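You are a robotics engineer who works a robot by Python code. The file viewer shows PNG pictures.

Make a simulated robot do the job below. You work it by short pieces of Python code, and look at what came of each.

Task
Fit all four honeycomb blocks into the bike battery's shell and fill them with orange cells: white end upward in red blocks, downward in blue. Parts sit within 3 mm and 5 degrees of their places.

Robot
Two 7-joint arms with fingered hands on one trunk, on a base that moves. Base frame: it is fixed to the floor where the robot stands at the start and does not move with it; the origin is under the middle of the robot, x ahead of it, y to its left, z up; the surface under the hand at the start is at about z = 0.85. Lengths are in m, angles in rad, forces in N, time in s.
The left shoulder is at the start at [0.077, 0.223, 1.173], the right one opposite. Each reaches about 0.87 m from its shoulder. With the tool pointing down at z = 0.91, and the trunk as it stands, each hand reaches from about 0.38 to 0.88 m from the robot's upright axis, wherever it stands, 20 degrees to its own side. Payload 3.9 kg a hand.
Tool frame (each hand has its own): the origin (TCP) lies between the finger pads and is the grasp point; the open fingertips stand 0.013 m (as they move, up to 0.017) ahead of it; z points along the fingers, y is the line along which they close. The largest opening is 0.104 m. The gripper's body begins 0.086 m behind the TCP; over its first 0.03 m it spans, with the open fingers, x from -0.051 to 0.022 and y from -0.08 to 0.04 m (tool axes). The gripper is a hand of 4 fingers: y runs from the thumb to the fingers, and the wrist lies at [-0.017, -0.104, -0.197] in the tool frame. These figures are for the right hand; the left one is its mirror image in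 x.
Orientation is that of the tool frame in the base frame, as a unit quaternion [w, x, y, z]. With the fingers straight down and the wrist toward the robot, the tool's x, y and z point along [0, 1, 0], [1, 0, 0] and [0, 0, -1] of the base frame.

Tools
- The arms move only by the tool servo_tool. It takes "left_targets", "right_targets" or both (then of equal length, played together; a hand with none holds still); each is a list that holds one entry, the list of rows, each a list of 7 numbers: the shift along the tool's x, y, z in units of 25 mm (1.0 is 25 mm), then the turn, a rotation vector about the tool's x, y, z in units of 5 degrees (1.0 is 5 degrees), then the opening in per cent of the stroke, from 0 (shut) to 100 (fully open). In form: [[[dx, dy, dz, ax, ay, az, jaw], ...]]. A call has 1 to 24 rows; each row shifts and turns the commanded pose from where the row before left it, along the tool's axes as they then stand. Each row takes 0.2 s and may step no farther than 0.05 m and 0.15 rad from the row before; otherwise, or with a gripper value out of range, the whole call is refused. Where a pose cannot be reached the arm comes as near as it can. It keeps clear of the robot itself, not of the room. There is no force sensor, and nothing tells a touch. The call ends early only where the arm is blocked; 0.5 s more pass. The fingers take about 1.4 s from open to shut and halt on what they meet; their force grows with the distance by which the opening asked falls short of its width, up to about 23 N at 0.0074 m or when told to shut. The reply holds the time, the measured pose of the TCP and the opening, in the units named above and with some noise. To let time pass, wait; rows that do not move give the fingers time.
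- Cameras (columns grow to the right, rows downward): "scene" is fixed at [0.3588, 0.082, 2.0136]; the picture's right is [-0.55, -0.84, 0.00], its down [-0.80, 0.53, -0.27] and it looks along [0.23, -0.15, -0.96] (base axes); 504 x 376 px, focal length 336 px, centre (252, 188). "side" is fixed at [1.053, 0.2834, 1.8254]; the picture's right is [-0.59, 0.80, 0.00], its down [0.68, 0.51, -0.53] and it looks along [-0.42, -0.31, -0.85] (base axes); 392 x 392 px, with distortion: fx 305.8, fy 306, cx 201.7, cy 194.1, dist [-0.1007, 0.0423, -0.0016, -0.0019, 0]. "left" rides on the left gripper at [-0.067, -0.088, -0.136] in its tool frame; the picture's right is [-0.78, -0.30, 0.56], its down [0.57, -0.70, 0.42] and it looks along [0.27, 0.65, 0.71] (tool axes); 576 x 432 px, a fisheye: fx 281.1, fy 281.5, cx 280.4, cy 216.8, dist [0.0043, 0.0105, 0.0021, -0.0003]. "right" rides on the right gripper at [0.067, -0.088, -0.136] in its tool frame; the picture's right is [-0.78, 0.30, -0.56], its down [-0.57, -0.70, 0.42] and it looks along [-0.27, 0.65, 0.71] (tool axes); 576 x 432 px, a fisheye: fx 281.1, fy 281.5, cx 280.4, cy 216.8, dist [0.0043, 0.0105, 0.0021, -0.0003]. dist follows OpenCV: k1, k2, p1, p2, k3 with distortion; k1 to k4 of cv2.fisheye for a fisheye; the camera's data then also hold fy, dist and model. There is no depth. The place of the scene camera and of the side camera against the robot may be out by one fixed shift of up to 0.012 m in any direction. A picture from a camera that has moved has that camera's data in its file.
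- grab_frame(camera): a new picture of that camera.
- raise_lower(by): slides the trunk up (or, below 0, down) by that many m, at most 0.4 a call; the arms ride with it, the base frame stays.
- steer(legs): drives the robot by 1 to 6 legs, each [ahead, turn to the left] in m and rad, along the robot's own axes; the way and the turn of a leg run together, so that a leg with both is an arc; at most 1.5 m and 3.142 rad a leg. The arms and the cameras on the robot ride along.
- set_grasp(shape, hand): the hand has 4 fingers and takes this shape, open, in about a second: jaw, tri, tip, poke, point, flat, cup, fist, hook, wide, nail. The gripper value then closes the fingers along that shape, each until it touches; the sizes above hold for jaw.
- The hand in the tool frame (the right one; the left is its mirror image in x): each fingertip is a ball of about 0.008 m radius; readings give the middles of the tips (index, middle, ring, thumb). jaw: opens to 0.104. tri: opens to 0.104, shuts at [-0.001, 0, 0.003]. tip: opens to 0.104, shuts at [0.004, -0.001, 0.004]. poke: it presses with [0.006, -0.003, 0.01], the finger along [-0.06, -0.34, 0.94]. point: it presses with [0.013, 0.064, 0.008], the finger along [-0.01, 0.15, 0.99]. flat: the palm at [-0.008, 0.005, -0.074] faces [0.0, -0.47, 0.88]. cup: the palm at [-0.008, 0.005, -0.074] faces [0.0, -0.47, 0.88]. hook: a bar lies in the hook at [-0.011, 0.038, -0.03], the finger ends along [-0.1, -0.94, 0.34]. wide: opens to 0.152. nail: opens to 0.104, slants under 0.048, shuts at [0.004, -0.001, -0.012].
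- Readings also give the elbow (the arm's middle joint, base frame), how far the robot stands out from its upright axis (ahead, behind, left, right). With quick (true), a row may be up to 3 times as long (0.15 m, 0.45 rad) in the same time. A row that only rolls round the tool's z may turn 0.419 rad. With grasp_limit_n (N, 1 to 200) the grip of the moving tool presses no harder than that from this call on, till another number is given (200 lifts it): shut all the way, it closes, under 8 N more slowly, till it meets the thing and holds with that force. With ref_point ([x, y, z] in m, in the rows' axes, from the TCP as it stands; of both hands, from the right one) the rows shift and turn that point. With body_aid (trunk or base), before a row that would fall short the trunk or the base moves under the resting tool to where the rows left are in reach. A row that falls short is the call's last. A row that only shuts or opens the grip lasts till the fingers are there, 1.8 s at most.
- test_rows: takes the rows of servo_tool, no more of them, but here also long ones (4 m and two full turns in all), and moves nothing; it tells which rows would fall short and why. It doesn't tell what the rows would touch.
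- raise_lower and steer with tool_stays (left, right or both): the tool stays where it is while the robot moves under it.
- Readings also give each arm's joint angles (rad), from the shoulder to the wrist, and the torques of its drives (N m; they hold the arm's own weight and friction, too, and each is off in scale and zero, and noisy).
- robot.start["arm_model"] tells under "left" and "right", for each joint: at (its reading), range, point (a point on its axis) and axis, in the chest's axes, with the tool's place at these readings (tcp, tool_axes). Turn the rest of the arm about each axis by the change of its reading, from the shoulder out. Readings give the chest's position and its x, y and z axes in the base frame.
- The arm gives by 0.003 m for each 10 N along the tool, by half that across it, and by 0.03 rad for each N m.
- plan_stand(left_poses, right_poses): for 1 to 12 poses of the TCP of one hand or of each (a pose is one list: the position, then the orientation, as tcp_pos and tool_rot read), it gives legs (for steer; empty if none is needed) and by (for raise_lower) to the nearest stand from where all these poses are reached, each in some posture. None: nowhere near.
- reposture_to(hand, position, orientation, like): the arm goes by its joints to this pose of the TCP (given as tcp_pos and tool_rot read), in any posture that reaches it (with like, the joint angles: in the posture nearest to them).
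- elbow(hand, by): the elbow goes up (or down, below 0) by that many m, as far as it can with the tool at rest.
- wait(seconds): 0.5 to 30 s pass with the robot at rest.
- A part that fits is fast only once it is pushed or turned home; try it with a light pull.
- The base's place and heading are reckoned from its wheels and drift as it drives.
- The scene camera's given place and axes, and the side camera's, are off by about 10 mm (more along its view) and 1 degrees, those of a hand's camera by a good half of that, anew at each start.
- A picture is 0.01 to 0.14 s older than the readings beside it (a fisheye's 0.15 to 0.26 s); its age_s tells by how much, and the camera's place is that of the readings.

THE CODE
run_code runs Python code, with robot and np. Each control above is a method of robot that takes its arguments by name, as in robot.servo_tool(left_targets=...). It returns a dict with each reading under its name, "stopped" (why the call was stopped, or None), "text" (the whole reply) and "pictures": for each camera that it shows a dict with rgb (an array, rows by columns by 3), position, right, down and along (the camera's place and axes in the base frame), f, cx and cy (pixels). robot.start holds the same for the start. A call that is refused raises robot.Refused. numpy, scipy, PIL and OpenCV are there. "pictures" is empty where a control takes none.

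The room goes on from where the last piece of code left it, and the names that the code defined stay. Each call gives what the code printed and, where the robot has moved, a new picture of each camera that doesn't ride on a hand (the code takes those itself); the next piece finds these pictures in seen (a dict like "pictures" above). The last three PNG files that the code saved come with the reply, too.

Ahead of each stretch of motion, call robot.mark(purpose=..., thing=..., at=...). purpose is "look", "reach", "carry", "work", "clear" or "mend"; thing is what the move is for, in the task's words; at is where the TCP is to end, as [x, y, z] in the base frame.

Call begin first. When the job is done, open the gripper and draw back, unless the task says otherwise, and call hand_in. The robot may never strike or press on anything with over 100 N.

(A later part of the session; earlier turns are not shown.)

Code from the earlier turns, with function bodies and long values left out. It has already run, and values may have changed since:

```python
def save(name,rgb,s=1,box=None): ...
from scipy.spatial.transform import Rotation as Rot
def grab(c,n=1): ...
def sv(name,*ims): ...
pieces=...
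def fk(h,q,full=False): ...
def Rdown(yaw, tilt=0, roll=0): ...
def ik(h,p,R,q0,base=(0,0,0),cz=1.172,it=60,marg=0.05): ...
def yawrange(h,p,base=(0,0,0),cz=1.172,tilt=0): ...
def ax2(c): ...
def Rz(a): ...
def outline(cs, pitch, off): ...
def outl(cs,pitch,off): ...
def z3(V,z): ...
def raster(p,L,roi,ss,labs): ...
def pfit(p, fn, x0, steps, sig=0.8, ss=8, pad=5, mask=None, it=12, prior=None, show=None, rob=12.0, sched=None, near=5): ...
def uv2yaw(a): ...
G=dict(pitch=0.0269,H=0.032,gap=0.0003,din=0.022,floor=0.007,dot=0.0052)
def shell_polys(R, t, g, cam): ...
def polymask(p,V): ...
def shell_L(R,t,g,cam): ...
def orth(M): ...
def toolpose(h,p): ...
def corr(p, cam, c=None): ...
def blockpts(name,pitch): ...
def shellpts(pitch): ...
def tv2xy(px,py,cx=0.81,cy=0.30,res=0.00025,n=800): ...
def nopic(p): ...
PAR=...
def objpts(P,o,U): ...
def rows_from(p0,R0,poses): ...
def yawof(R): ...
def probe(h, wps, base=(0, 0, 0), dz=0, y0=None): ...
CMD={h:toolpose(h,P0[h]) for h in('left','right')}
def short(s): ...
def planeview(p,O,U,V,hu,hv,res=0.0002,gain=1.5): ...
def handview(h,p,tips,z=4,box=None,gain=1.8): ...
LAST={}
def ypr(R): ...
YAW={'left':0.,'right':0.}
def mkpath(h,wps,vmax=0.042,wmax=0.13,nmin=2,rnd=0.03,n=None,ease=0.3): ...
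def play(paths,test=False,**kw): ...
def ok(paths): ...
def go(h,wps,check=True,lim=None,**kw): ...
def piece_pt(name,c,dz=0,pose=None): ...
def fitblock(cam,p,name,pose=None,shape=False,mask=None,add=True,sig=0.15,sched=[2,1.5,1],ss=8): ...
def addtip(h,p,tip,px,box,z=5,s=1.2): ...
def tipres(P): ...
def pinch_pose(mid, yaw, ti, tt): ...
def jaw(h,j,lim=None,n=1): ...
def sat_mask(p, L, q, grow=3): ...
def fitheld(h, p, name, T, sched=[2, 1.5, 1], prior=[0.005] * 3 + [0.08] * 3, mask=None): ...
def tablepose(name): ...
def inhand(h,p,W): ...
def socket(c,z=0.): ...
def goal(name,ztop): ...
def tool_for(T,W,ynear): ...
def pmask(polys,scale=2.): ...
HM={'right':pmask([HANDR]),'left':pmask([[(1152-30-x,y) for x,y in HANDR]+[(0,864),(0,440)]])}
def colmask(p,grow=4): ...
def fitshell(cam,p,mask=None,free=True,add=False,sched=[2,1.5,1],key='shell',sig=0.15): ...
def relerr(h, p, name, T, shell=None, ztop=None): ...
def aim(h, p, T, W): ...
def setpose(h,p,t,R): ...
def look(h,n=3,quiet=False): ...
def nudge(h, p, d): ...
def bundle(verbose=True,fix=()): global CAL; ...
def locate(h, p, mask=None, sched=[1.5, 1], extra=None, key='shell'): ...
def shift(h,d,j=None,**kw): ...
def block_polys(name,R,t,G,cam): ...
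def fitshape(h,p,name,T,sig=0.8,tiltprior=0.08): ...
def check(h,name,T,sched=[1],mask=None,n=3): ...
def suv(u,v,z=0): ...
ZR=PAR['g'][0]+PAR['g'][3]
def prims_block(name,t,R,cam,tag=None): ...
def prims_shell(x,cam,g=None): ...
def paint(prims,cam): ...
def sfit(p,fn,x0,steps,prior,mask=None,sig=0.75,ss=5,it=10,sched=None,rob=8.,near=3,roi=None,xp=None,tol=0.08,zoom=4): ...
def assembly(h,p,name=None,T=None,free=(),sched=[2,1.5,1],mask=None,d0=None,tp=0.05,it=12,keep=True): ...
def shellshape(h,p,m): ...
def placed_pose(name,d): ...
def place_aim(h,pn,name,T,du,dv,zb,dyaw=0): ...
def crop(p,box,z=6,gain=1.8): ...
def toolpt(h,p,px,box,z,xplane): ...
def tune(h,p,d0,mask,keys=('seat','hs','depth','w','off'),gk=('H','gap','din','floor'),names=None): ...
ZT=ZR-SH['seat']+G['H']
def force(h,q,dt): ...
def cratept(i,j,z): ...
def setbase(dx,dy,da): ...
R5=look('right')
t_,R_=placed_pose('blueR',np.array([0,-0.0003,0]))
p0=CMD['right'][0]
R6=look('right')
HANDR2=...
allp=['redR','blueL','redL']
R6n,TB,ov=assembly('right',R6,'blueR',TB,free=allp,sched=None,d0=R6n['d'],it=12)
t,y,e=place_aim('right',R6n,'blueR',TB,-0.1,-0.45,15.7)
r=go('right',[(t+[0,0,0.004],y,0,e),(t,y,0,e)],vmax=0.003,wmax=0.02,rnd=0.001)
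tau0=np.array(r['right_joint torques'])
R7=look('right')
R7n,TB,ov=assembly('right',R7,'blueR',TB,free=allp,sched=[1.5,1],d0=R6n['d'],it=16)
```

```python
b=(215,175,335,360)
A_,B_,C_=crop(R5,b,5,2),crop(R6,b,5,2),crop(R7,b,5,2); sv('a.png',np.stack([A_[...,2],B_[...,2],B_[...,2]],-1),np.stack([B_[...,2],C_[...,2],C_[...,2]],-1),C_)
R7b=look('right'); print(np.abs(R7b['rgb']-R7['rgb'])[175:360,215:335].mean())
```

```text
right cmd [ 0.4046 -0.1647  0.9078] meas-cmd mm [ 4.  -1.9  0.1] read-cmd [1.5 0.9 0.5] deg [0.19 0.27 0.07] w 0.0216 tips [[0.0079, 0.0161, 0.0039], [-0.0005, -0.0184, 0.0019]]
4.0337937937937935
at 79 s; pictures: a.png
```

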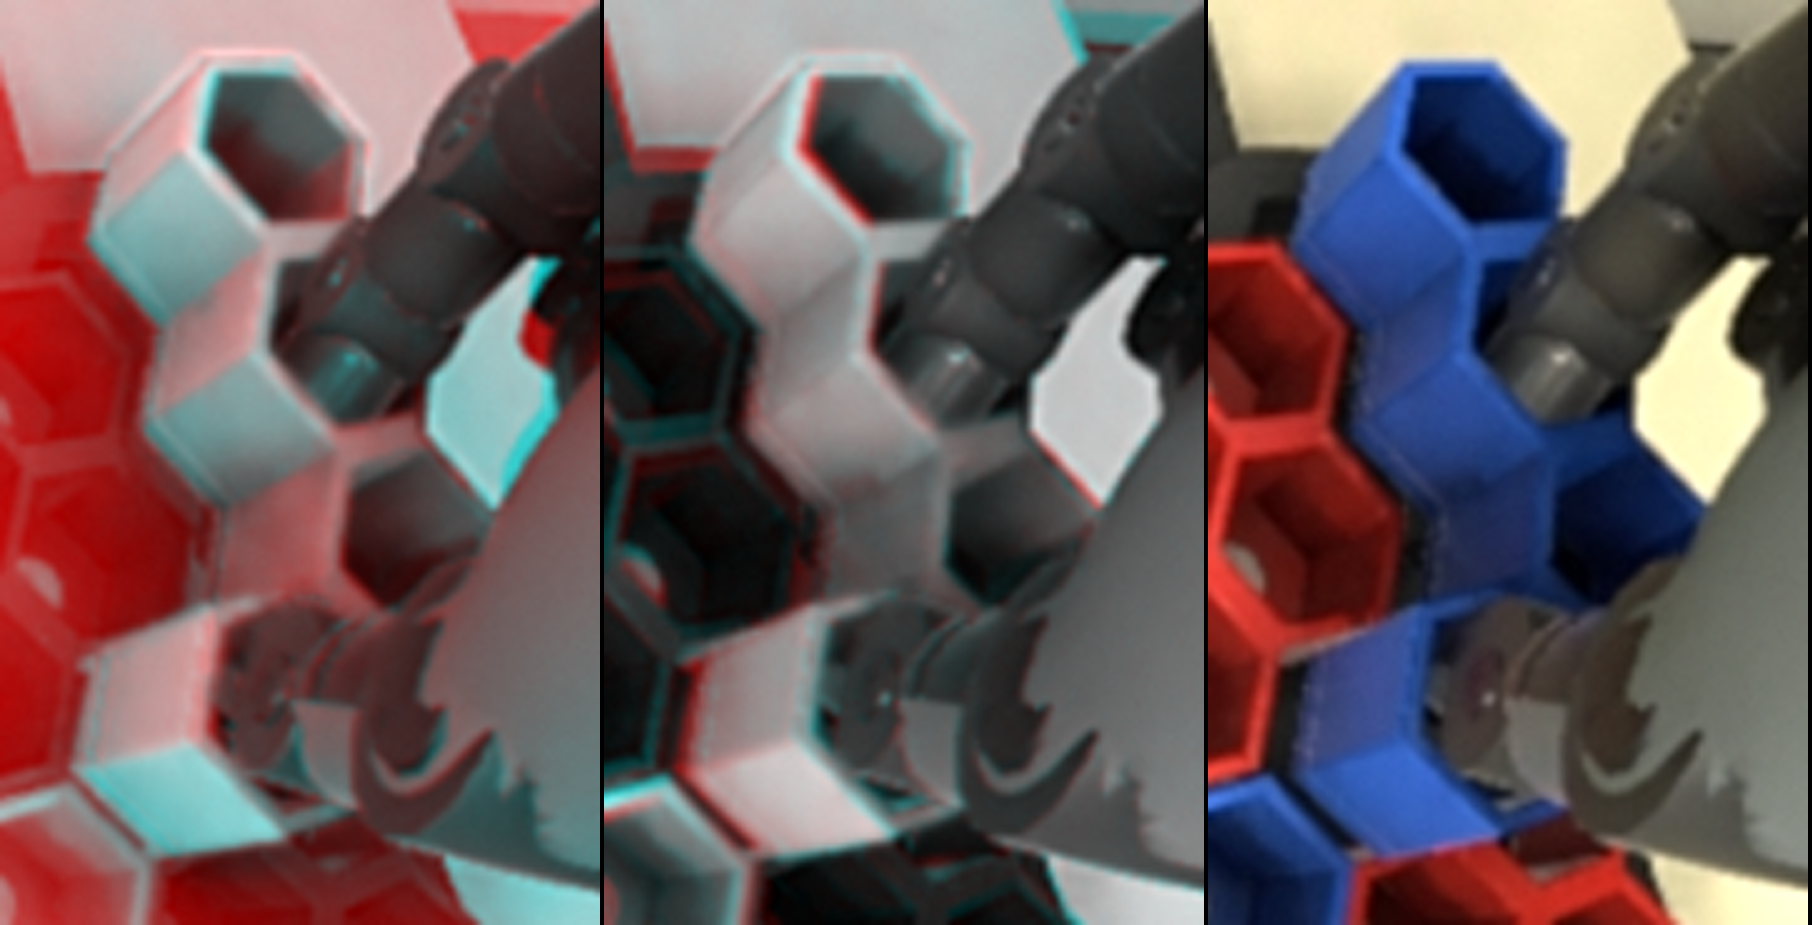

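```python
r=robot.wait(seconds=0.5); LAST.clear(); LAST.update(r); print(r['t'],r['right_fingertips'],r['right_grip_width'])
R8=look('right'); B_,C_=crop(R7,b,5,2),crop(R8,b,5,2); sv('b.png',np.stack([B_[...,2],C_[...,2],C_[...,2]],-1))
R8n,TB,ov=assembly('right',R8,'blueR',TB,free=allp,sched=[1],d0=R7n['d'],it=14)
```

```text
79.3 [[0.0079, 0.0161, 0.0039], [-0.0116, -0.0019, -0.0569], [-0.0303, -0.0053, -0.0642], [-0.0005, -0.0184, 0.0019]] 0.0216
right cmd [ 0.4046 -0.1647  0.9078] meas-cmd mm [ 4.  -1.8  0.2] read-cmd [1.4 0.9 0.5] deg [0.2  0.26 0.08] w 0.0216 tips [[0.0079, 0.0161, 0.0039], [-0.0005, -0.0184, 0.0019]]
cam mm [ 0.51 -0.29  0.69] deg [ 0.2  -0.46 -0.11] sd [0.06 0.06 0.04] rms 3.71
redR play mm [-0.32 -0.33] deg -0.01
blueL play mm [-0.66 -0.8 ] deg 0.08
redL play mm [-0.15  0.34] deg 0.12
blueR in hand [28.3 40.9 -1.5] lean(u,v) deg [2.6  1.81] sd [0.04 0.06 0.09] [0.09 0.11 0.06]
bottom offsets (u,v) mm [[-0.95, -2.2], [-0.92, -2.54], [-0.89, -2.89], [-1.2, -3.08]] bottom over rim mm [13.  14.2 15.5 15.4]
at 79 s; pictures: scene, side, b.png
```

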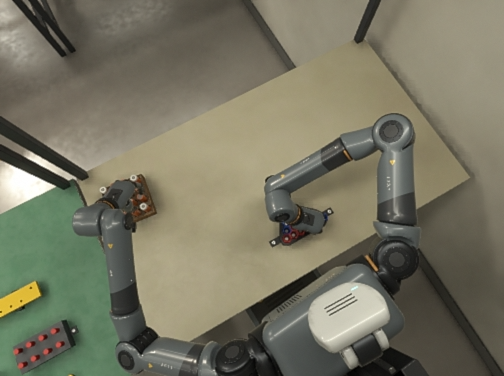

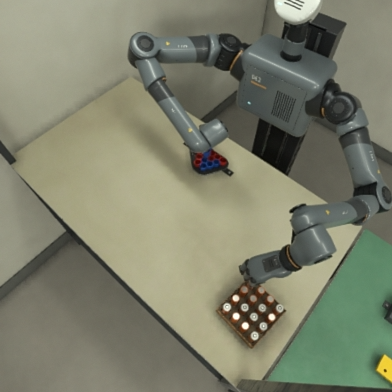

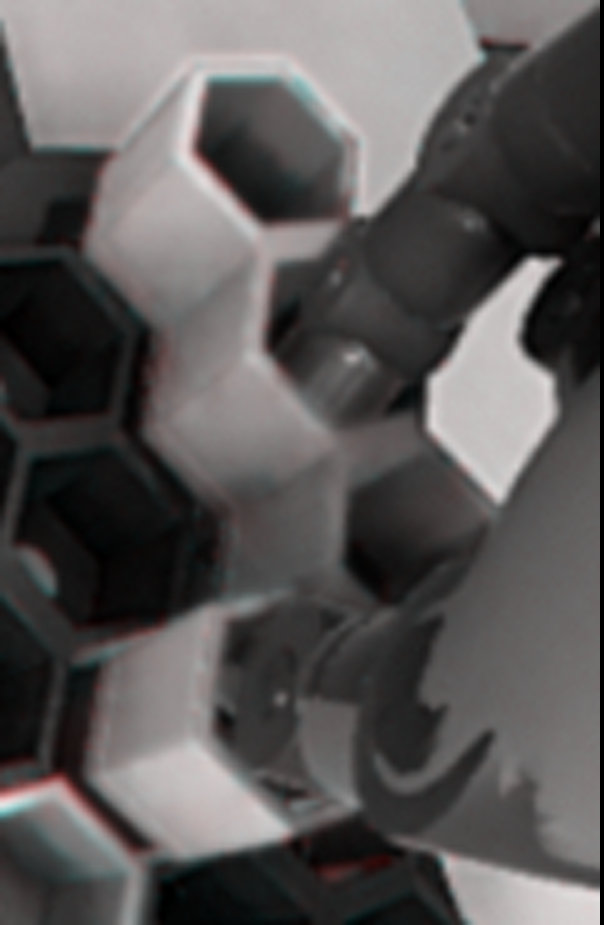

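```python
def go(h,wps,check=True,lim=None,hold=0,**kw):
    pth=mkpath(h,wps,**kw); pa={h:pth+[pth[-1]]*hold}
    if check: ok({h:pth})
    return play(pa,**({} if lim is None else {'grasp_limit_n':lim}))
t,y,e=place_aim('right',R8n,'blueR',TB,-0.1,-0.45,15.3)
r=go('right',[(t,y,0,e)],vmax=0.002,wmax=0.025,hold=2); tau0=np.array(r['right_joint torques']); print(tau0)
R9=look('right'); R9n,TB,ov=assembly('right',R9,'blueR',TB,free=allp,sched=[1.5,1],d0=R8n['d'],it=16); sv('a.png',ov)
```

```text
step mm [1.66 0.01 0.31] yaw -0.93 rest [-3.16  1.77 -0.05]
[11.24  5.08  7.62  1.15  1.21  0.62  0.08]
right cmd [ 0.4062 -0.1647  0.9081] meas-cmd mm [ 3.5 -0.3  1.5] read-cmd [ 1.   1.1 -0.2] deg [-0.15 -0.16  0.22] w 0.0216 tips [[0.0079, 0.0161, 0.0039], [-0.0005, -0.0184, 0.0019]]
cam mm [ 1.   -0.27 -0.5 ] deg [ 0.33  0.01 -0.02] sd [0.06 0.05 0.04] rms 3.82
redR play mm [-1.1  -0.11] deg 0.07
blueL play mm [-1.49 -0.52] deg 0.24
redL play mm [-0.95  0.73] deg 0.31
blueR in hand [29.  40.7  0.5] lean(u,v) deg [3.47 4.28] sd [0.04 0.07 0.1 ] [0.09 0.1  0.06]
bottom offsets (u,v) mm [[-1.39, -2.05], [-1.34, -2.31], [-1.29, -2.57], [-1.6, -2.77]] bottom over rim mm [12.4 14.1 15.8 14.9]
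at 81 s; pictures: scene, side, a.png
```

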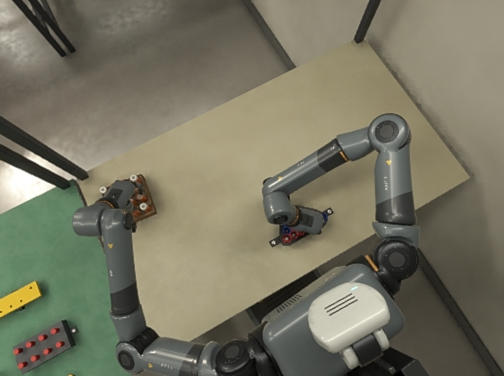

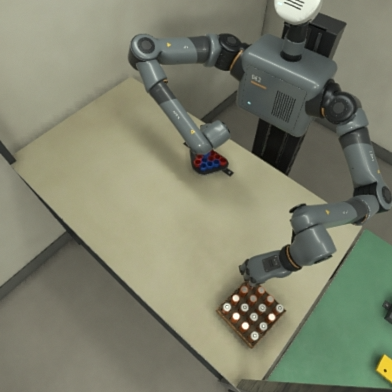

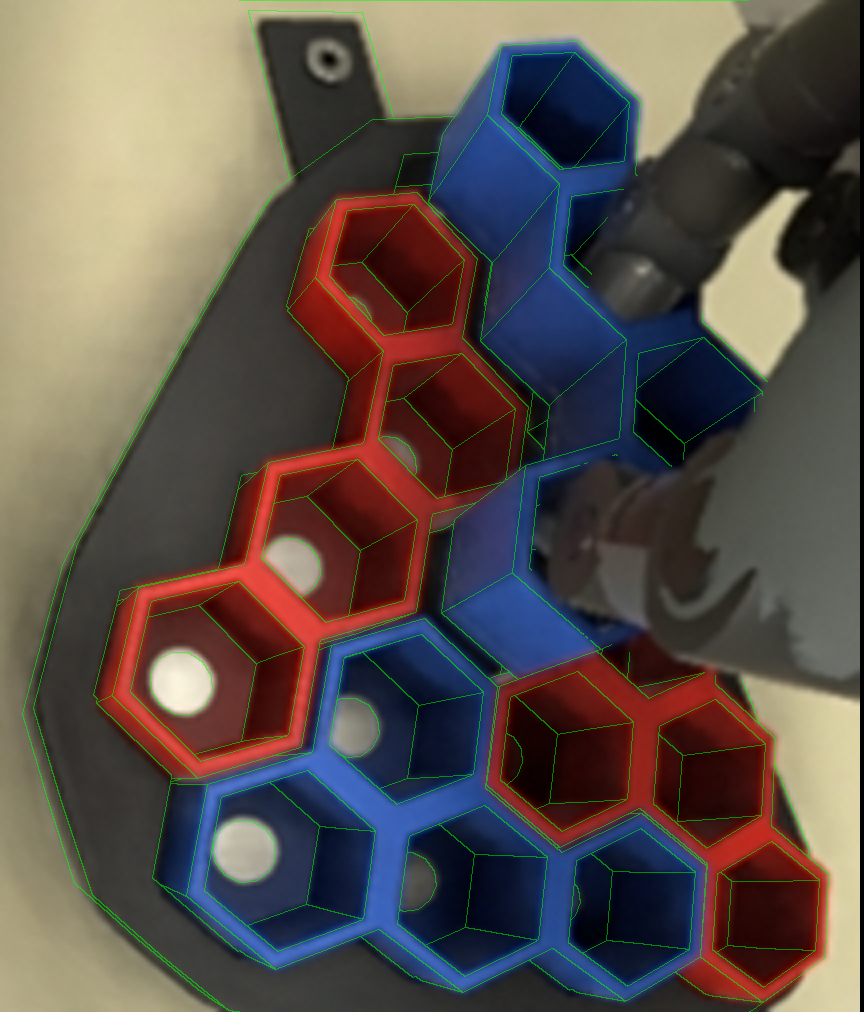

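```python
def debias(h,pn,name,T,beta):
    t,R=pn['tool']; cam=R.T@(corr(pn,h)['position']-t); c=T[0]+T[1]@np.r_[ax2(pieces[name]).mean(0)*G['pitch'],-G['H']/2]
    T2=(T[0]+beta*(c-cam),T[1]); print('corrected:',end=' '); relerr(h,pn,name,T2); return T2
print(force('right',LAST['right_joint angles'],np.array(LAST['right_joint torques'])-[10.39,4.06,7.57,1.22,1.12,0.57,0.18])[1])
T2=debias('right',R9n,'blueR',TB,0.0135)
t,y,e=place_aim('right',R9n,'blueR',T2,-0.8,-0.1,16.5)
robot.mark(purpose='mend',thing='last blue honeycomb block, resting on its neighbour',at=[float(v) for v in t])
p0=CMD['right'][0]; e0=Rot.from_matrix(Rdown(YAW['right']).T@CMD['right'][1]).as_rotvec()
r=go('right',[(p0+[0,0,0.004],YAW['right'],0,e0),(t+[0,0,0.002],y,0,e),(t,y,0,e)],vmax=0.003,wmax=0.04,rnd=0.001,hold=2); tau0=np.array(r['right_joint torques']); print(tau0)
R10=look('right'); R10n,TB,ov=assembly('right',R10,'blueR',TB,free=allp,sched=[1.5,1],d0=R9n['d'],it=16); sv('a.png',ov); T2=debias('right',R10n,'blueR',TB,0.0135)
```

```text
[ 0.60318 -0.47472 -1.47881]
corrected: bottom offsets (u,v) mm [[-0.93, -3.51], [-0.87, -3.77], [-0.82, -4.03], [-1.13, -4.23]] bottom over rim mm [10.6 12.2 13.9 13. ]
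step mm [2.2  1.14 3.61] yaw -0.97 rest [-2.77  7.28 -0.18]
[10.55  5.18  7.67  1.45  1.2   0.63  0.09]
right cmd [ 0.4084 -0.1635  0.9117] meas-cmd mm [ 4.4 -0.9 -0.6] read-cmd [ 2.1  0.2 -0.5] deg [ 0.03 -0.06 -0.14] w 0.0216 tips [[0.0079, 0.0161, 0.0039], [-0.0005, -0.0184, 0.0019]]
cam mm [ 1.41  0.03 -0.93] deg [ 0.02 -0.13  0.5 ] sd [0.06 0.06 0.04] rms 3.68
redR play mm [-0.4  -0.32] deg 0.26
blueL play mm [-0.86 -0.91] deg 0.27
redL play mm [-0.37  0.41] deg 0.41
blueR in hand [28.7 40.5 -1.3] lean(u,v) deg [-2.35 -2.93] sd [0.05 0.08 0.11] [0.08 0.11 0.06]
bottom offsets (u,v) mm [[-0.39, 4.01], [-0.37, 4.06], [-0.35, 4.12], [-0.33, 4.12]] bottom over rim mm [20.2 19.1 18.  18.6]
corrected: bottom offsets (u,v) mm [[0.2, 2.71], [0.22, 2.77], [0.24, 2.83], [0.26, 2.83]] bottom over rim mm [18.3 17.2 16.1 16.7]
at 83 s; pictures: scene, side, a.png
```

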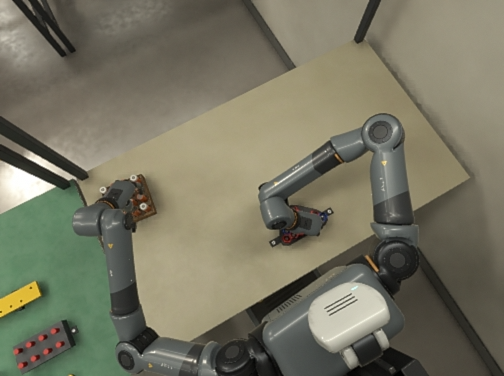

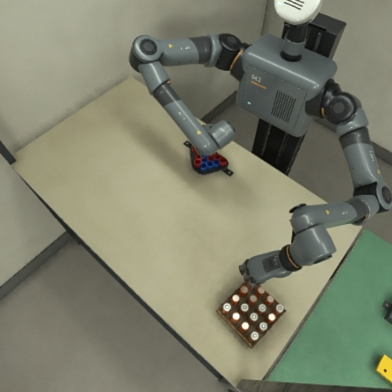

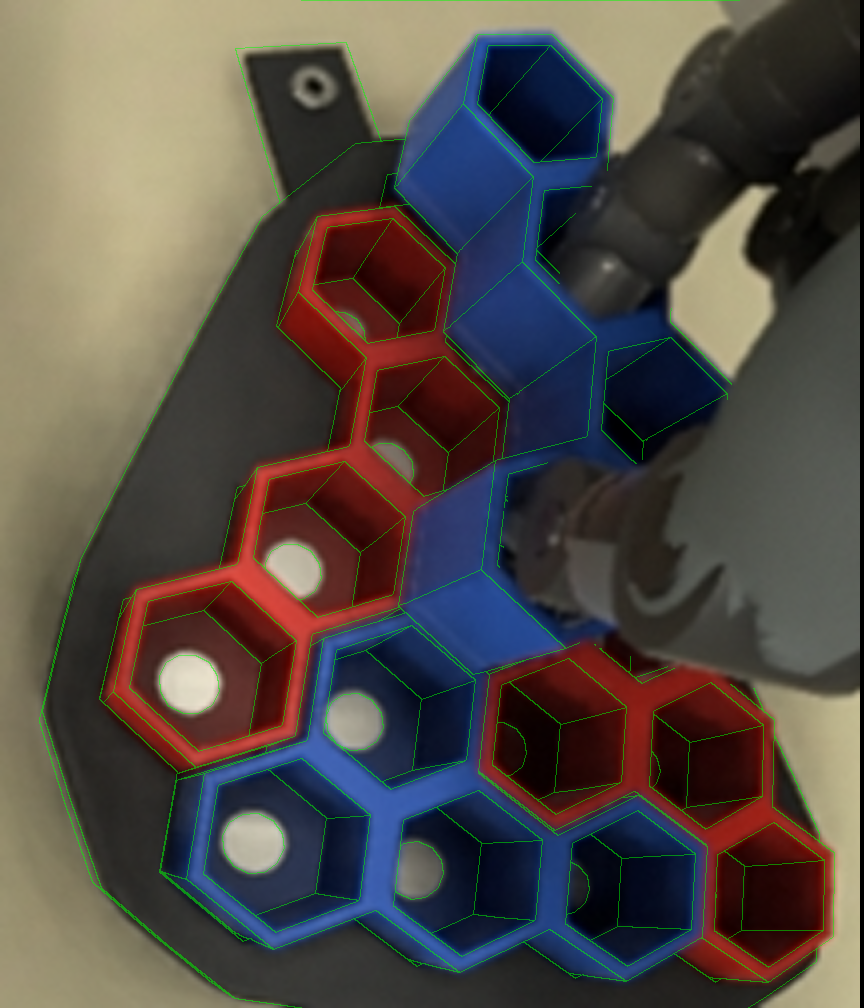

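```python
b=(218,178,325,355)
Cs=[crop(p_,b,5,2) for p_ in (R8,R9,R10)]
sv('a.png',*Cs); sv('b.png',*[np.stack([Cs[i][...,2],Cs[j][...,2],Cs[j][...,2]],-1) for i,j in ((0,1),(1,2),(0,2))])
```

```text
at 83 s; pictures: a.png, b.png
```

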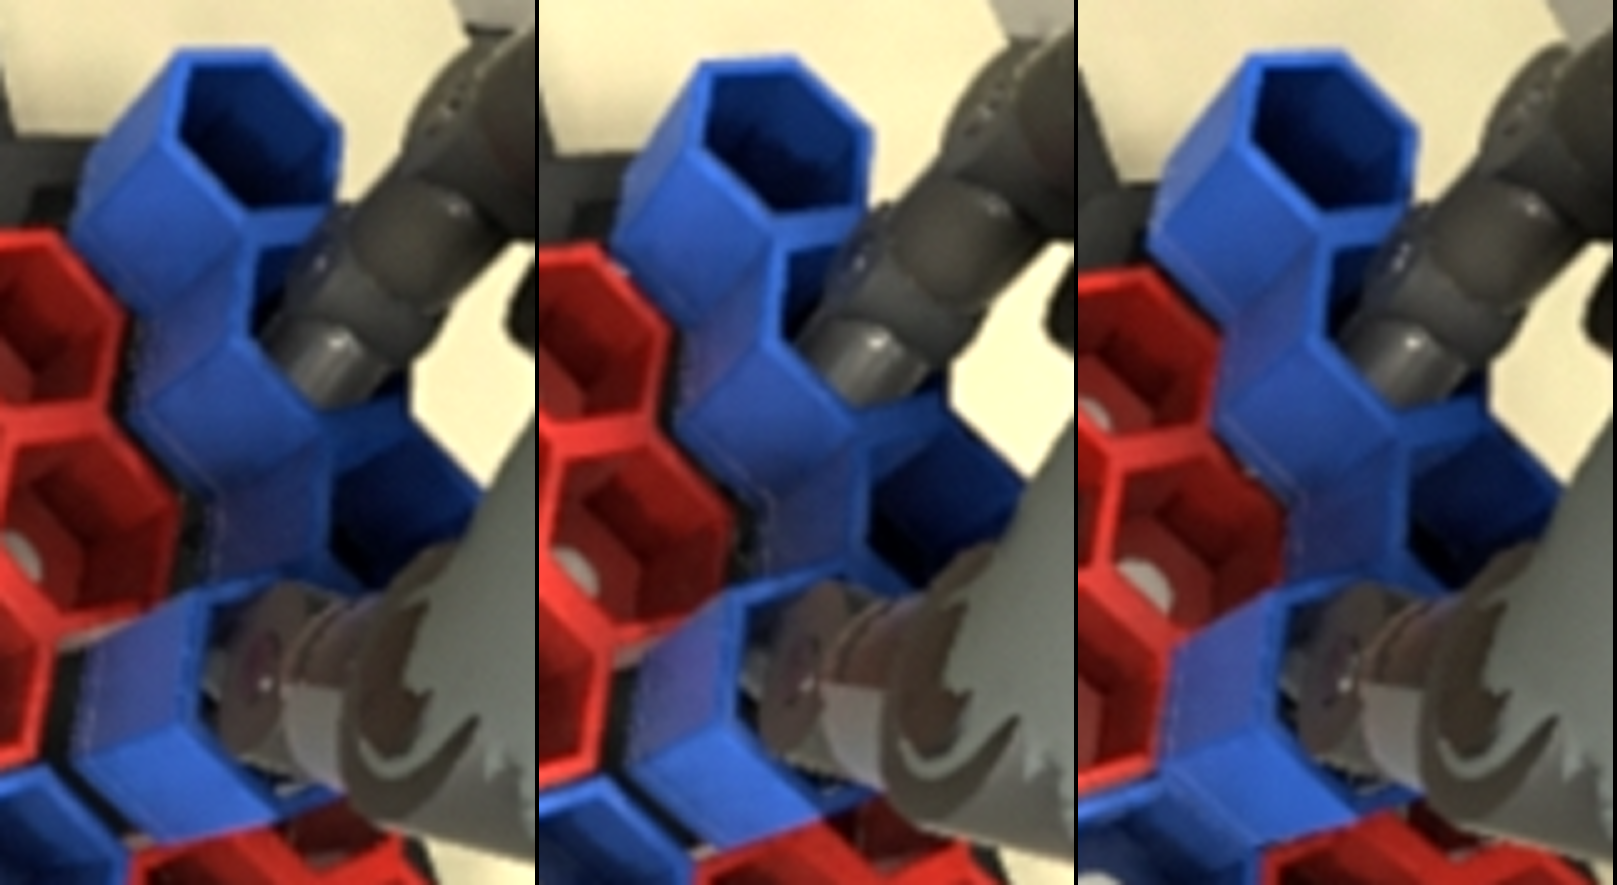

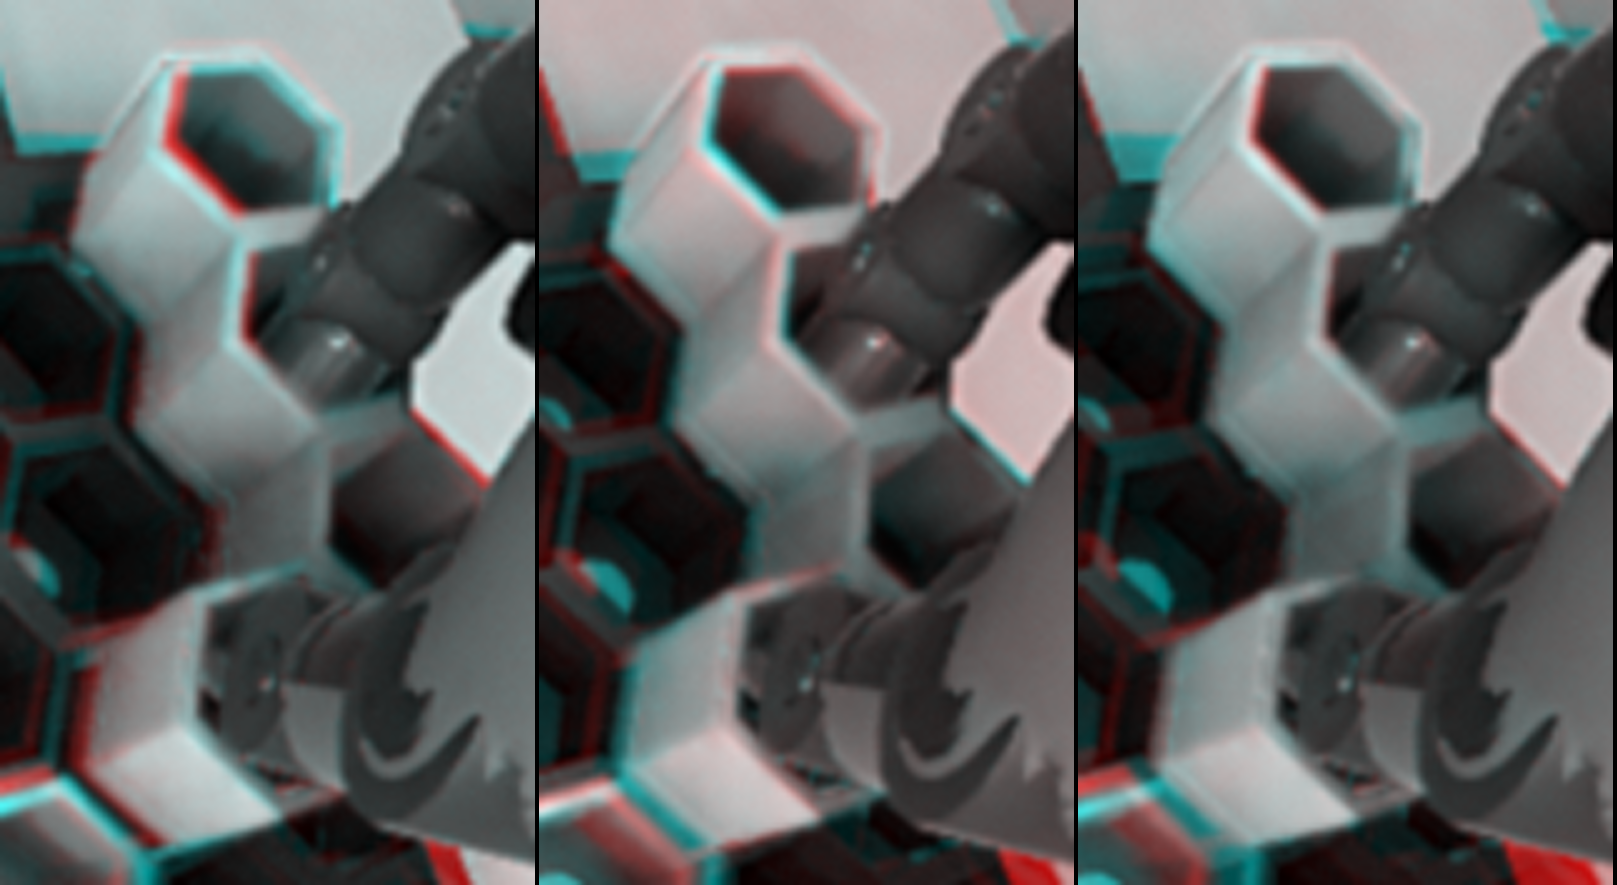

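```python
t,y,e=place_aim('right',R10n,'blueR',T2,-0.35,-0.4,15.8)
robot.mark(purpose='carry',thing='last blue honeycomb block into the shell',at=[float(t[0]),float(t[1]),0.882])
r=go('right',[(t,y,0,e)],vmax=0.002,wmax=0.025,hold=2); tau0=np.array(r['right_joint torques']); print(tau0)
R11=look('right'); R11n,TB,ov=assembly('right',R11,'blueR',TB,free=allp,sched=[1.5,1],d0=R10n['d'],it=16); sv('a.png',ov); T2=debias('right',R11n,'blueR',TB,0.0135)
```

```text
step mm [-2.01 -0.23 -0.82] yaw 0.26 rest [-3.1   3.52 -0.1 ]
[11.02  4.86  7.12  1.09  1.13  0.61  0.12]
right cmd [ 0.4064 -0.1638  0.9109] meas-cmd mm [ 3.5 -1.7 -0.3] read-cmd [ 2.  -0.7 -0.5] deg [-0.13  0.03  0.09] w 0.0216 tips [[0.0079, 0.0161, 0.0039], [-0.0005, -0.0184, 0.0019]]
cam mm [ 1.29 -0.51 -0.92] deg [ 0.11 -0.24  0.2 ] sd [0.07 0.06 0.04] rms 3.82
redR play mm [-0.13 -0.29] deg 0.22
blueL play mm [-0.61 -0.82] deg 0.3
redL play mm [-0.12  0.6 ] deg 0.46
blueR in hand [28.6 40.7 -1. ] lean(u,v) deg [-0.23 -0.01] sd [0.05 0.06 0.09] [0.1  0.11 0.06]
bottom offsets (u,v) mm [[-0.35, 0.31], [-0.35, 0.33], [-0.35, 0.36], [-0.32, 0.37]] bottom over rim mm [17.2 17.1 17.  16.9]
corrected: bottom offsets (u,v) mm [[0.16, -1.1], [0.16, -1.07], [0.16, -1.04], [0.18, -1.03]] bottom over rim mm [15.3 15.2 15.1 15. ]
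at 84 s; pictures: scene, side, a.png
```

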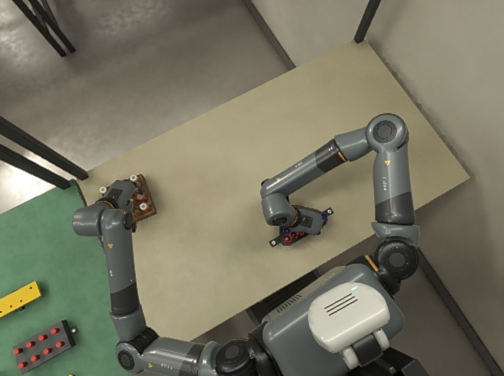

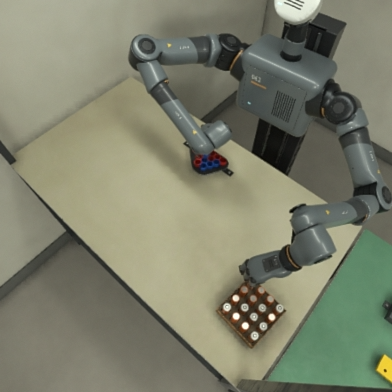

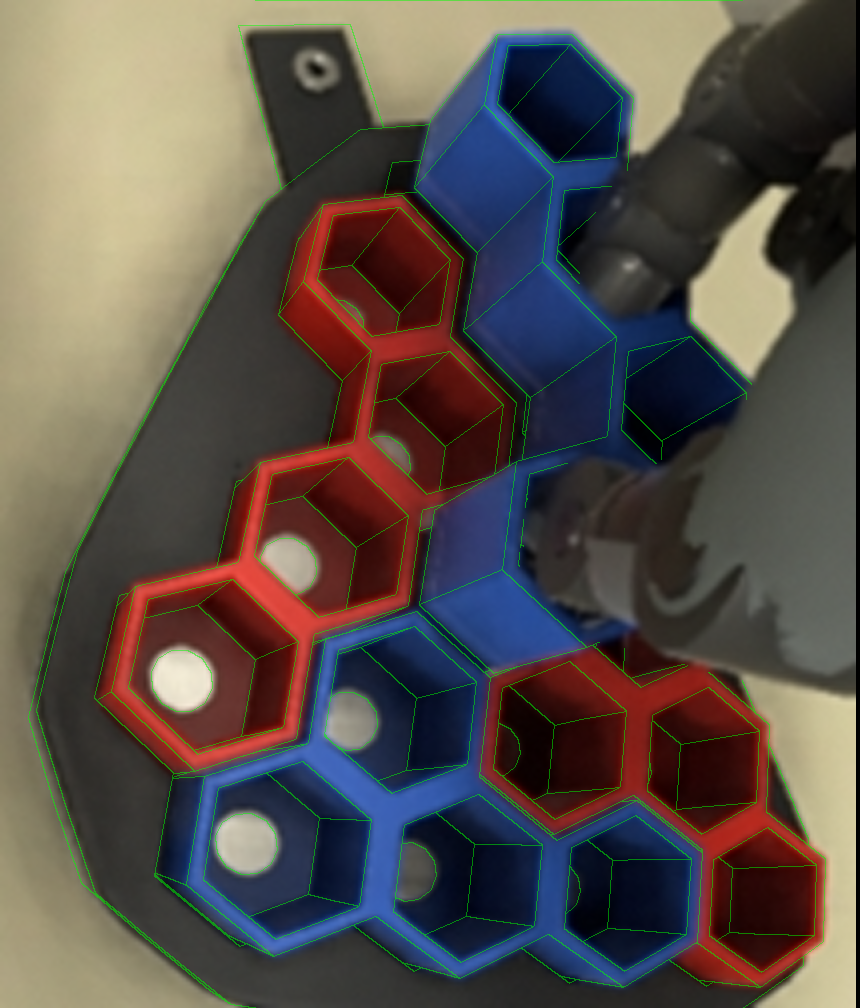

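```python
r=shift('right',suv(-0.1,0.4,-5),vmax=0.0025,hold=1); print(force('right',r['right_joint angles'],np.array(r['right_joint torques'])-tau0)[1])
R12=look('right'); R12n,TB,ov=assembly('right',R12,'blueR',TB,free=allp,sched=[1.5,1],d0=R11n['d'],it=16); sv('a.png',ov); T2=debias('right',R12n,'blueR',TB,0.0135)
```

```text
[0.11393 0.35454 0.17903]
right cmd [ 0.4068 -0.1637  0.9059] meas-cmd mm [ 3.9 -2.2 -0. ] read-cmd [ 1.3 -1.3 -0.9] deg [-0.14  0.09  0.16] w 0.0216 tips [[0.0079, 0.0161, 0.0039], [-0.0005, -0.0184, 0.0019]]
cam mm [ 1.19 -0.84 -0.4 ] deg [ 0.12 -0.22 -0.17] sd [0.07 0.06 0.04] rms 3.87
redR play mm [-0.02 -0.28] deg -0.11
blueL play mm [-0.21 -0.79] deg -0.02
redL play mm [0.23 0.25] deg 0.09
blueR in hand [28.9 40.  -1.9] lean(u,v) deg [0.53 0.03] sd [0.03 0.05 0.07] [0.09 0.11 0.06]
bottom offsets (u,v) mm [[-1.22, 0.7], [-1.21, 1.15], [-1.21, 1.6], [-0.82, 1.82]] bottom over rim mm [13.5 13.8 14.  14.2]
corrected: bottom offsets (u,v) mm [[-0.73, -0.69], [-0.73, -0.24], [-0.72, 0.21], [-0.33, 0.43]] bottom over rim mm [11.7 11.9 12.2 12.3]
at 86 s; pictures: scene, side, a.png
```

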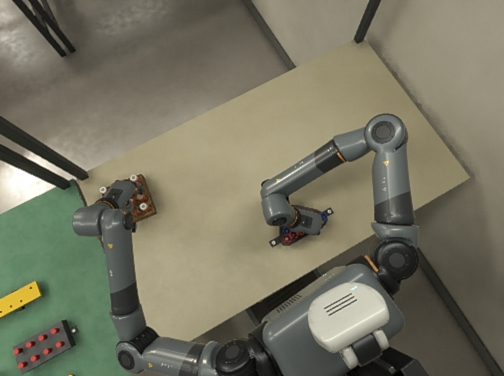

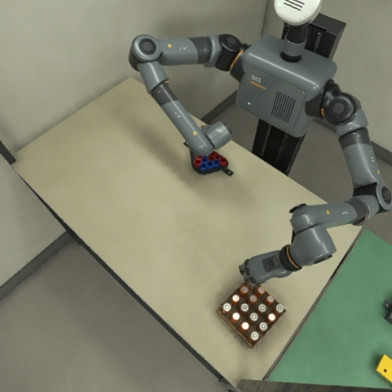

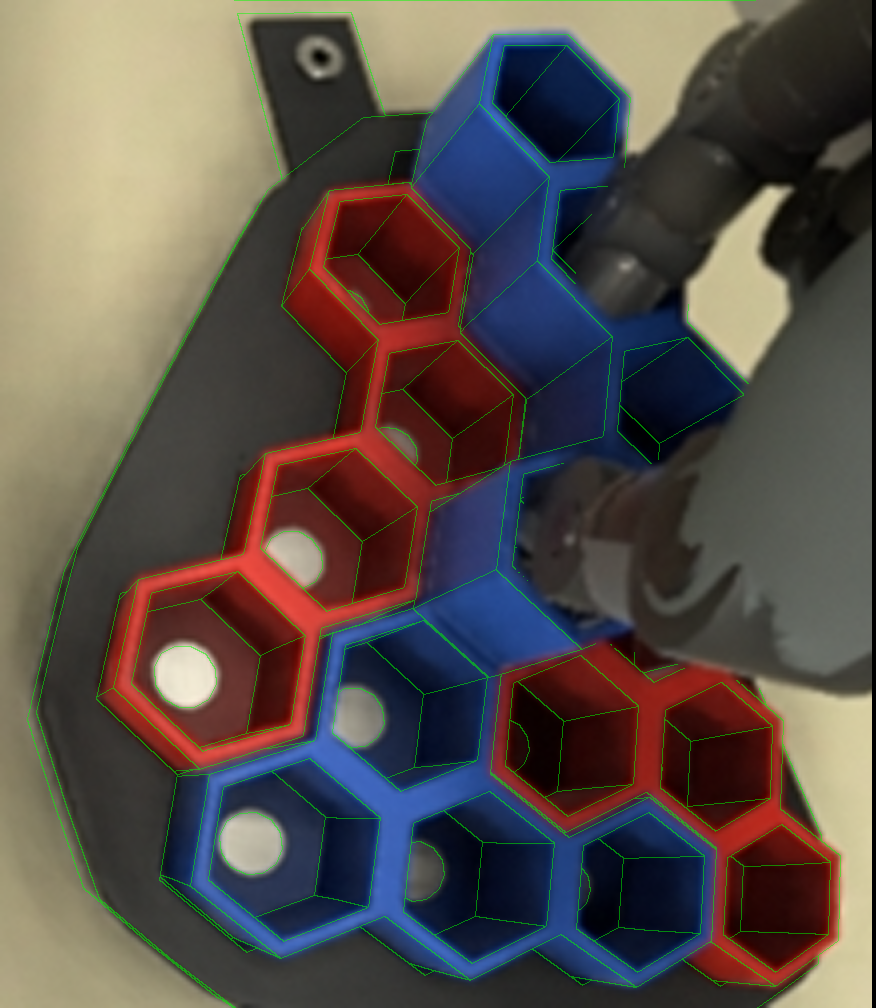

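```python
def load(h): return force(h,LAST[h+'_joint angles'],np.array(LAST[h+'_joint torques'])-tau0)[1]
r=shift('right',suv(0.1,0.5,-13.5),vmax=0.0035,hold=1); print(load('right'))
R13=look('right'); R13n,TB,ov=assembly('right',R13,'blueR',TB,free=allp,sched=[1.5,1],d0=R12n['d'],it=16); sv('a.png',ov); T2=debias('right',R13n,'blueR',TB,0.0135)
```

```text
[-0.59411  0.80385  0.94552]
right cmd [ 0.4073 -0.1638  0.8924] meas-cmd mm [ 3.7 -0.4 -1. ] read-cmd [ 2.1 -0.3 -1.8] deg [-0.2   0.13  0.07] w 0.0216 tips [[0.0079, 0.0161, 0.0039], [-0.0005, -0.0184, 0.0019]]
cam mm [ 1.13 -1.02 -1.37] deg [ 0.09 -0.26  0.  ] sd [0.05 0.05 0.04] rms 3.88
redR play mm [-0.05 -0.07] deg 0.09
blueL play mm [-0.43 -0.45] deg 0.28
redL play mm [0.04 0.56] deg 0.21
blueR in hand [29.  39.6 -2.5] lean(u,v) deg [-0.26  0.04] sd [0.02 0.03 0.05] [0.06 0.14 0.04]
bottom offsets (u,v) mm [[-0.58, 1.82], [-0.58, 2.13], [-0.58, 2.44], [-0.31, 2.59]] bottom over rim mm [-0.3 -0.4 -0.5 -0.6]
corrected: bottom offsets (u,v) mm [[-0.09, 0.44], [-0.09, 0.75], [-0.09, 1.06], [0.18, 1.21]] bottom over rim mm [-2.2 -2.3 -2.4 -2.5]
at 87 s; pictures: scene, side, a.png
```

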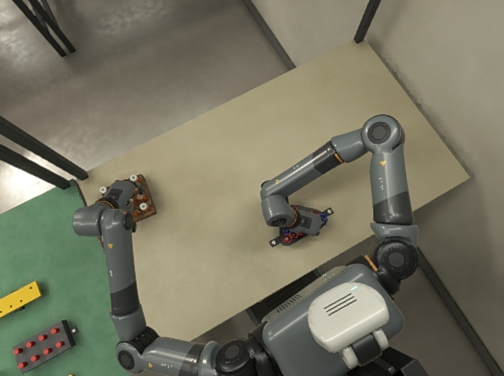

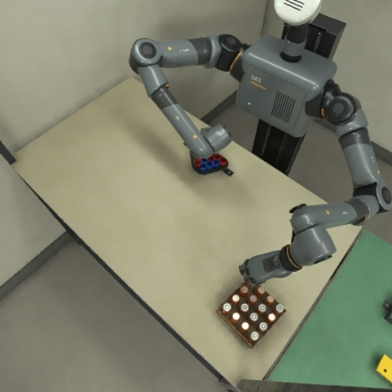

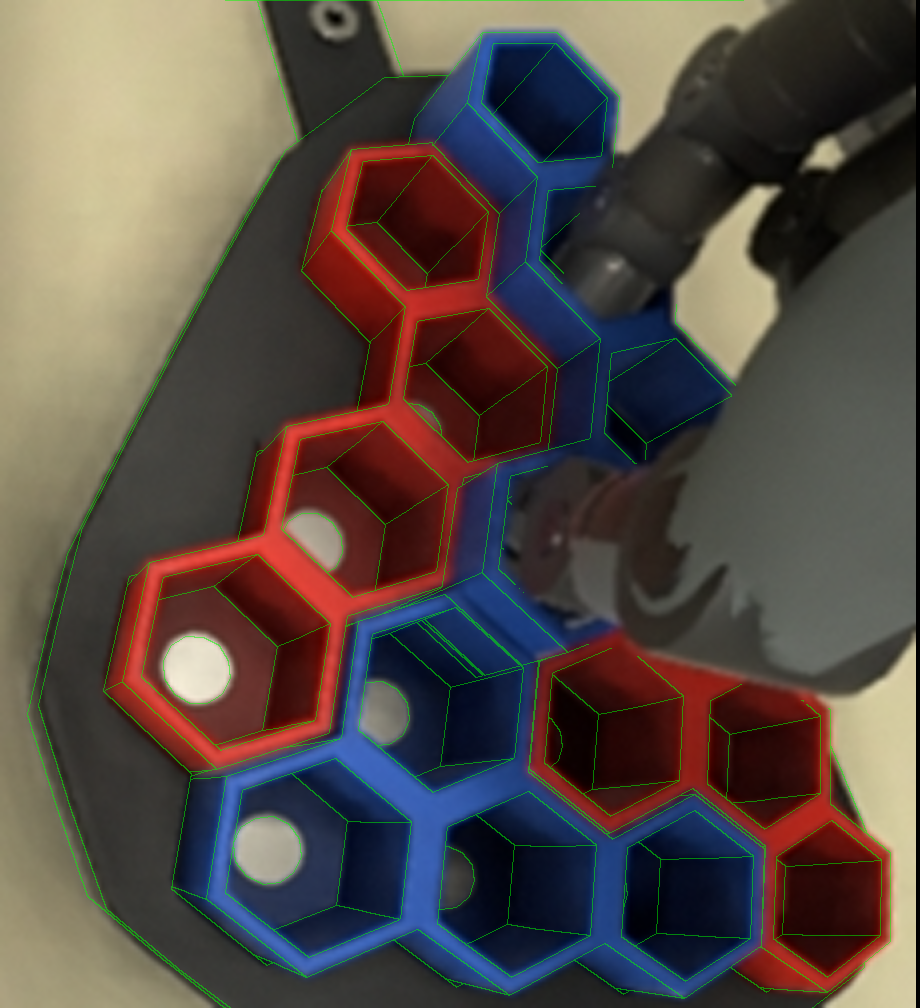

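```python
r=shift('right',suv(0,-0.3,-9),vmax=0.003,hold=1); F=load('right'); print(F,r['right_fingertips'])
robot.mark(purpose='clear',thing='last blue honeycomb block',at=[float(v) for v in CMD['right'][0]+[0,0,0.06]])
r=jaw('right',25,n=2)
R14=look('right'); R14n,TB,ov=assembly('right',R14,'blueR',TB,free=allp,sched=[1.5,1],d0=R13n['d'],it=16); sv('a.png',ov,crop(R14,(150,170,350,420),4,1.7))
```

```text
[-1.29265  1.58298  7.24205] [[0.0077, 0.0146, 0.0037], [-0.0116, -0.0019, -0.0569], [-0.0303, -0.0053, -0.0642], [-0.0001, -0.0188, 0.0014]]
right cmd [ 0.407  -0.1638  0.8834] meas-cmd mm [ 3.9 -0.8  0.1] read-cmd [ 3.1 -0.3 -0.2] deg [-0.19  0.24  0.01] w 0.0252 tips [[0.0082, 0.0163, 0.0048], [-0.0002, -0.021, 0.0021]]
cam mm [ 1.94 -0.39 -0.14] deg [ 0.01 -0.19  0.23] sd [0.06 0.05 0.03] rms 4.11
redR play mm [-0.55  0.26] deg 0.17
blueL play mm [-0.83  0.52] deg 0.28
redL play mm [-0.19  1.09] deg 0.33
blueR in hand [29.5 39.1 -7.8] lean(u,v) deg [-1.92  3.97] sd [0.03 0.03 0.07] [0.02 0.16 0.05]
bottom offsets (u,v) mm [[-0.68, 1.3], [-0.67, 1.64], [-0.65, 1.98], [-0.29, 2.09]] bottom over rim mm [-2.5 -3.4 -4.3 -6.4]
at 90 s; pictures: scene, side, a.png
```

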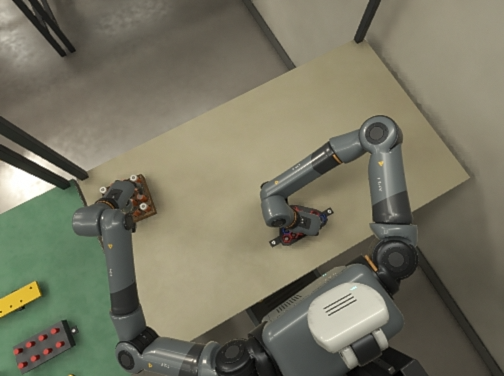

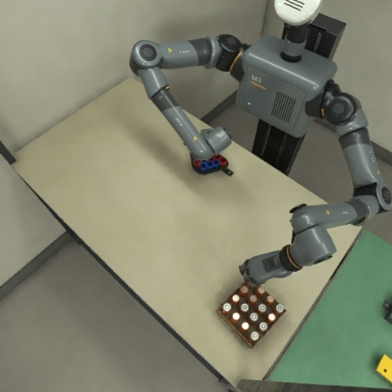

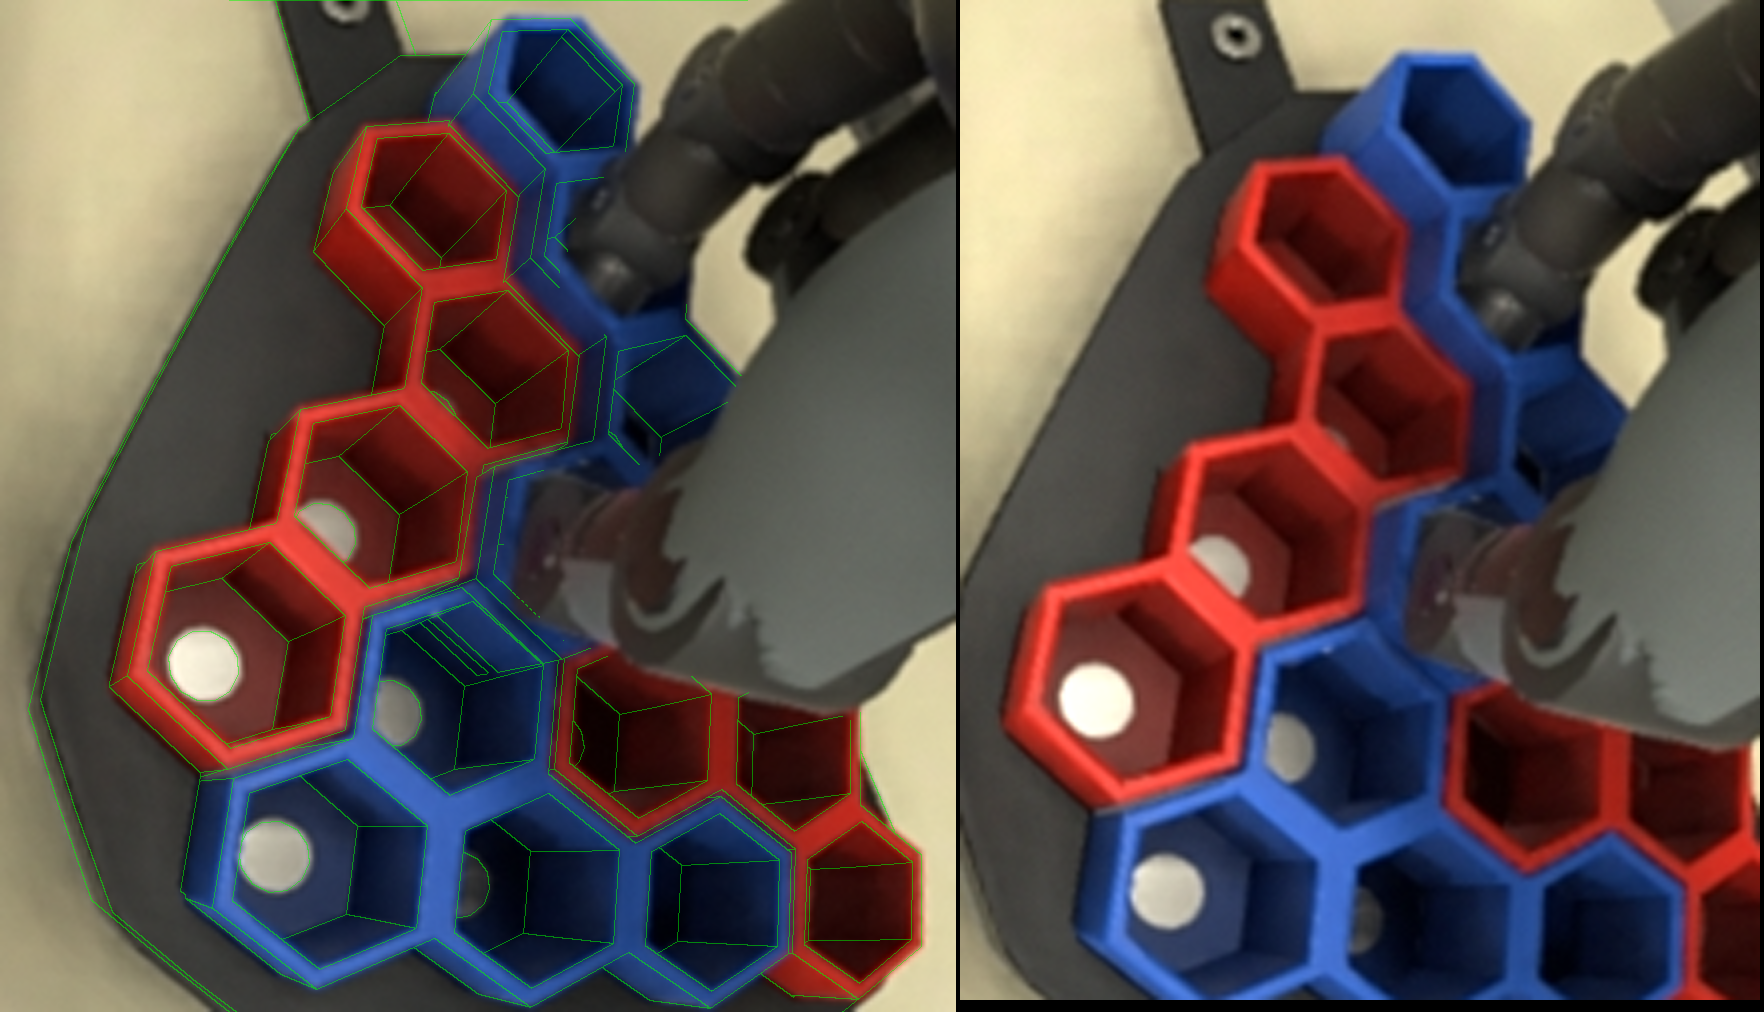

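```python
HM['right']=pmask([HANDR2])
def guess(h,pn,name,du,dv,zb,lu=0,lv=0):
    t_,R_=placed_pose(name,np.array([du/1e3,dv/1e3,0])); t_=t_.copy(); t_[2]=ZR+zb/1e3+G['H']
    c=np.r_[ax2(pieces[name]).mean(0)*G['pitch'],-G['H']]; R2=Rot.from_rotvec(Rz(PAR['shell'][2])@np.radians([-lv,lu,0])).as_matrix()@R_
    return inhand(h,pn,(t_+R_@c-R2@c,R2))
ims=[]
for g_ in [(0,1,-2,-2,0),(0,1,-1,0,-2)]:
    pn,T_,ov=assembly('right',R14,'blueR',guess('right',R14n,'blueR',*g_),free=allp,sched=[2.5,2,1.5,1],d0=R14n['d'],it=22,keep=False); ims.append(ov)
sv('a.png',*ims); b=(205,175,325,355); sv('b.png',crop(R13,b,5,2.2),crop(R14,b,5,2.2))
S1={c:grab(c,8) for c in('scene','side')}
sv('c.png',crop(S1['scene'],(275,200,340,255),12,1.6),crop(S1['side'],(180,130,235,185),12,1.6)); print(LAST['right_joint torques'],load('right'))
```

```text
cam mm [ 1.62 -0.13 -0.11] deg [-0.08 -0.21  0.09] sd [0.05 0.05 0.03] rms 3.99
redR play mm [-0.74  0.03] deg -0.05
blueL play mm [-0.92  0.28] deg 0.09
redL play mm [-0.25  0.7 ] deg 0.24
blueR in hand [28.  39.8 -8.6] lean(u,v) deg [-2.73 -0.91] sd [0.03 0.03 0.05] [0.03 0.06 0.04]
bottom offsets (u,v) mm [[-1.15, 1.55], [-1.11, 2.1], [-1.08, 2.65], [-0.6, 2.91]] bottom over rim mm [-1.6 -2.9 -4.2 -4.4]
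cam mm [ 1.68 -0.27 -0.01] deg [-0.03 -0.21  0.16] sd [0.06 0.05 0.03] rms 4.0
redR play mm [-0.7  -0.02] deg 0.03
blueL play mm [-0.88  0.28] deg 0.16
redL play mm [-0.18  0.77] deg 0.31
blueR in hand [27.8 40.2 -8.3] lean(u,v) deg [-2.68 -1.86] sd [0.03 0.04 0.06] [0.08 0.14 0.04]
bottom offsets (u,v) mm [[-0.84, 1.79], [-0.81, 2.41], [-0.77, 3.04], [-0.24, 3.34]] bottom over rim mm [-1.9 -3.1 -4.4 -4.2]
[10.0, 4.1, 6.47, 1.88, 0.9, 0.6, 0.19] [-1.63576  1.03928  2.92246]
at 90 s; pictures: a.png, b.png, c.png
```

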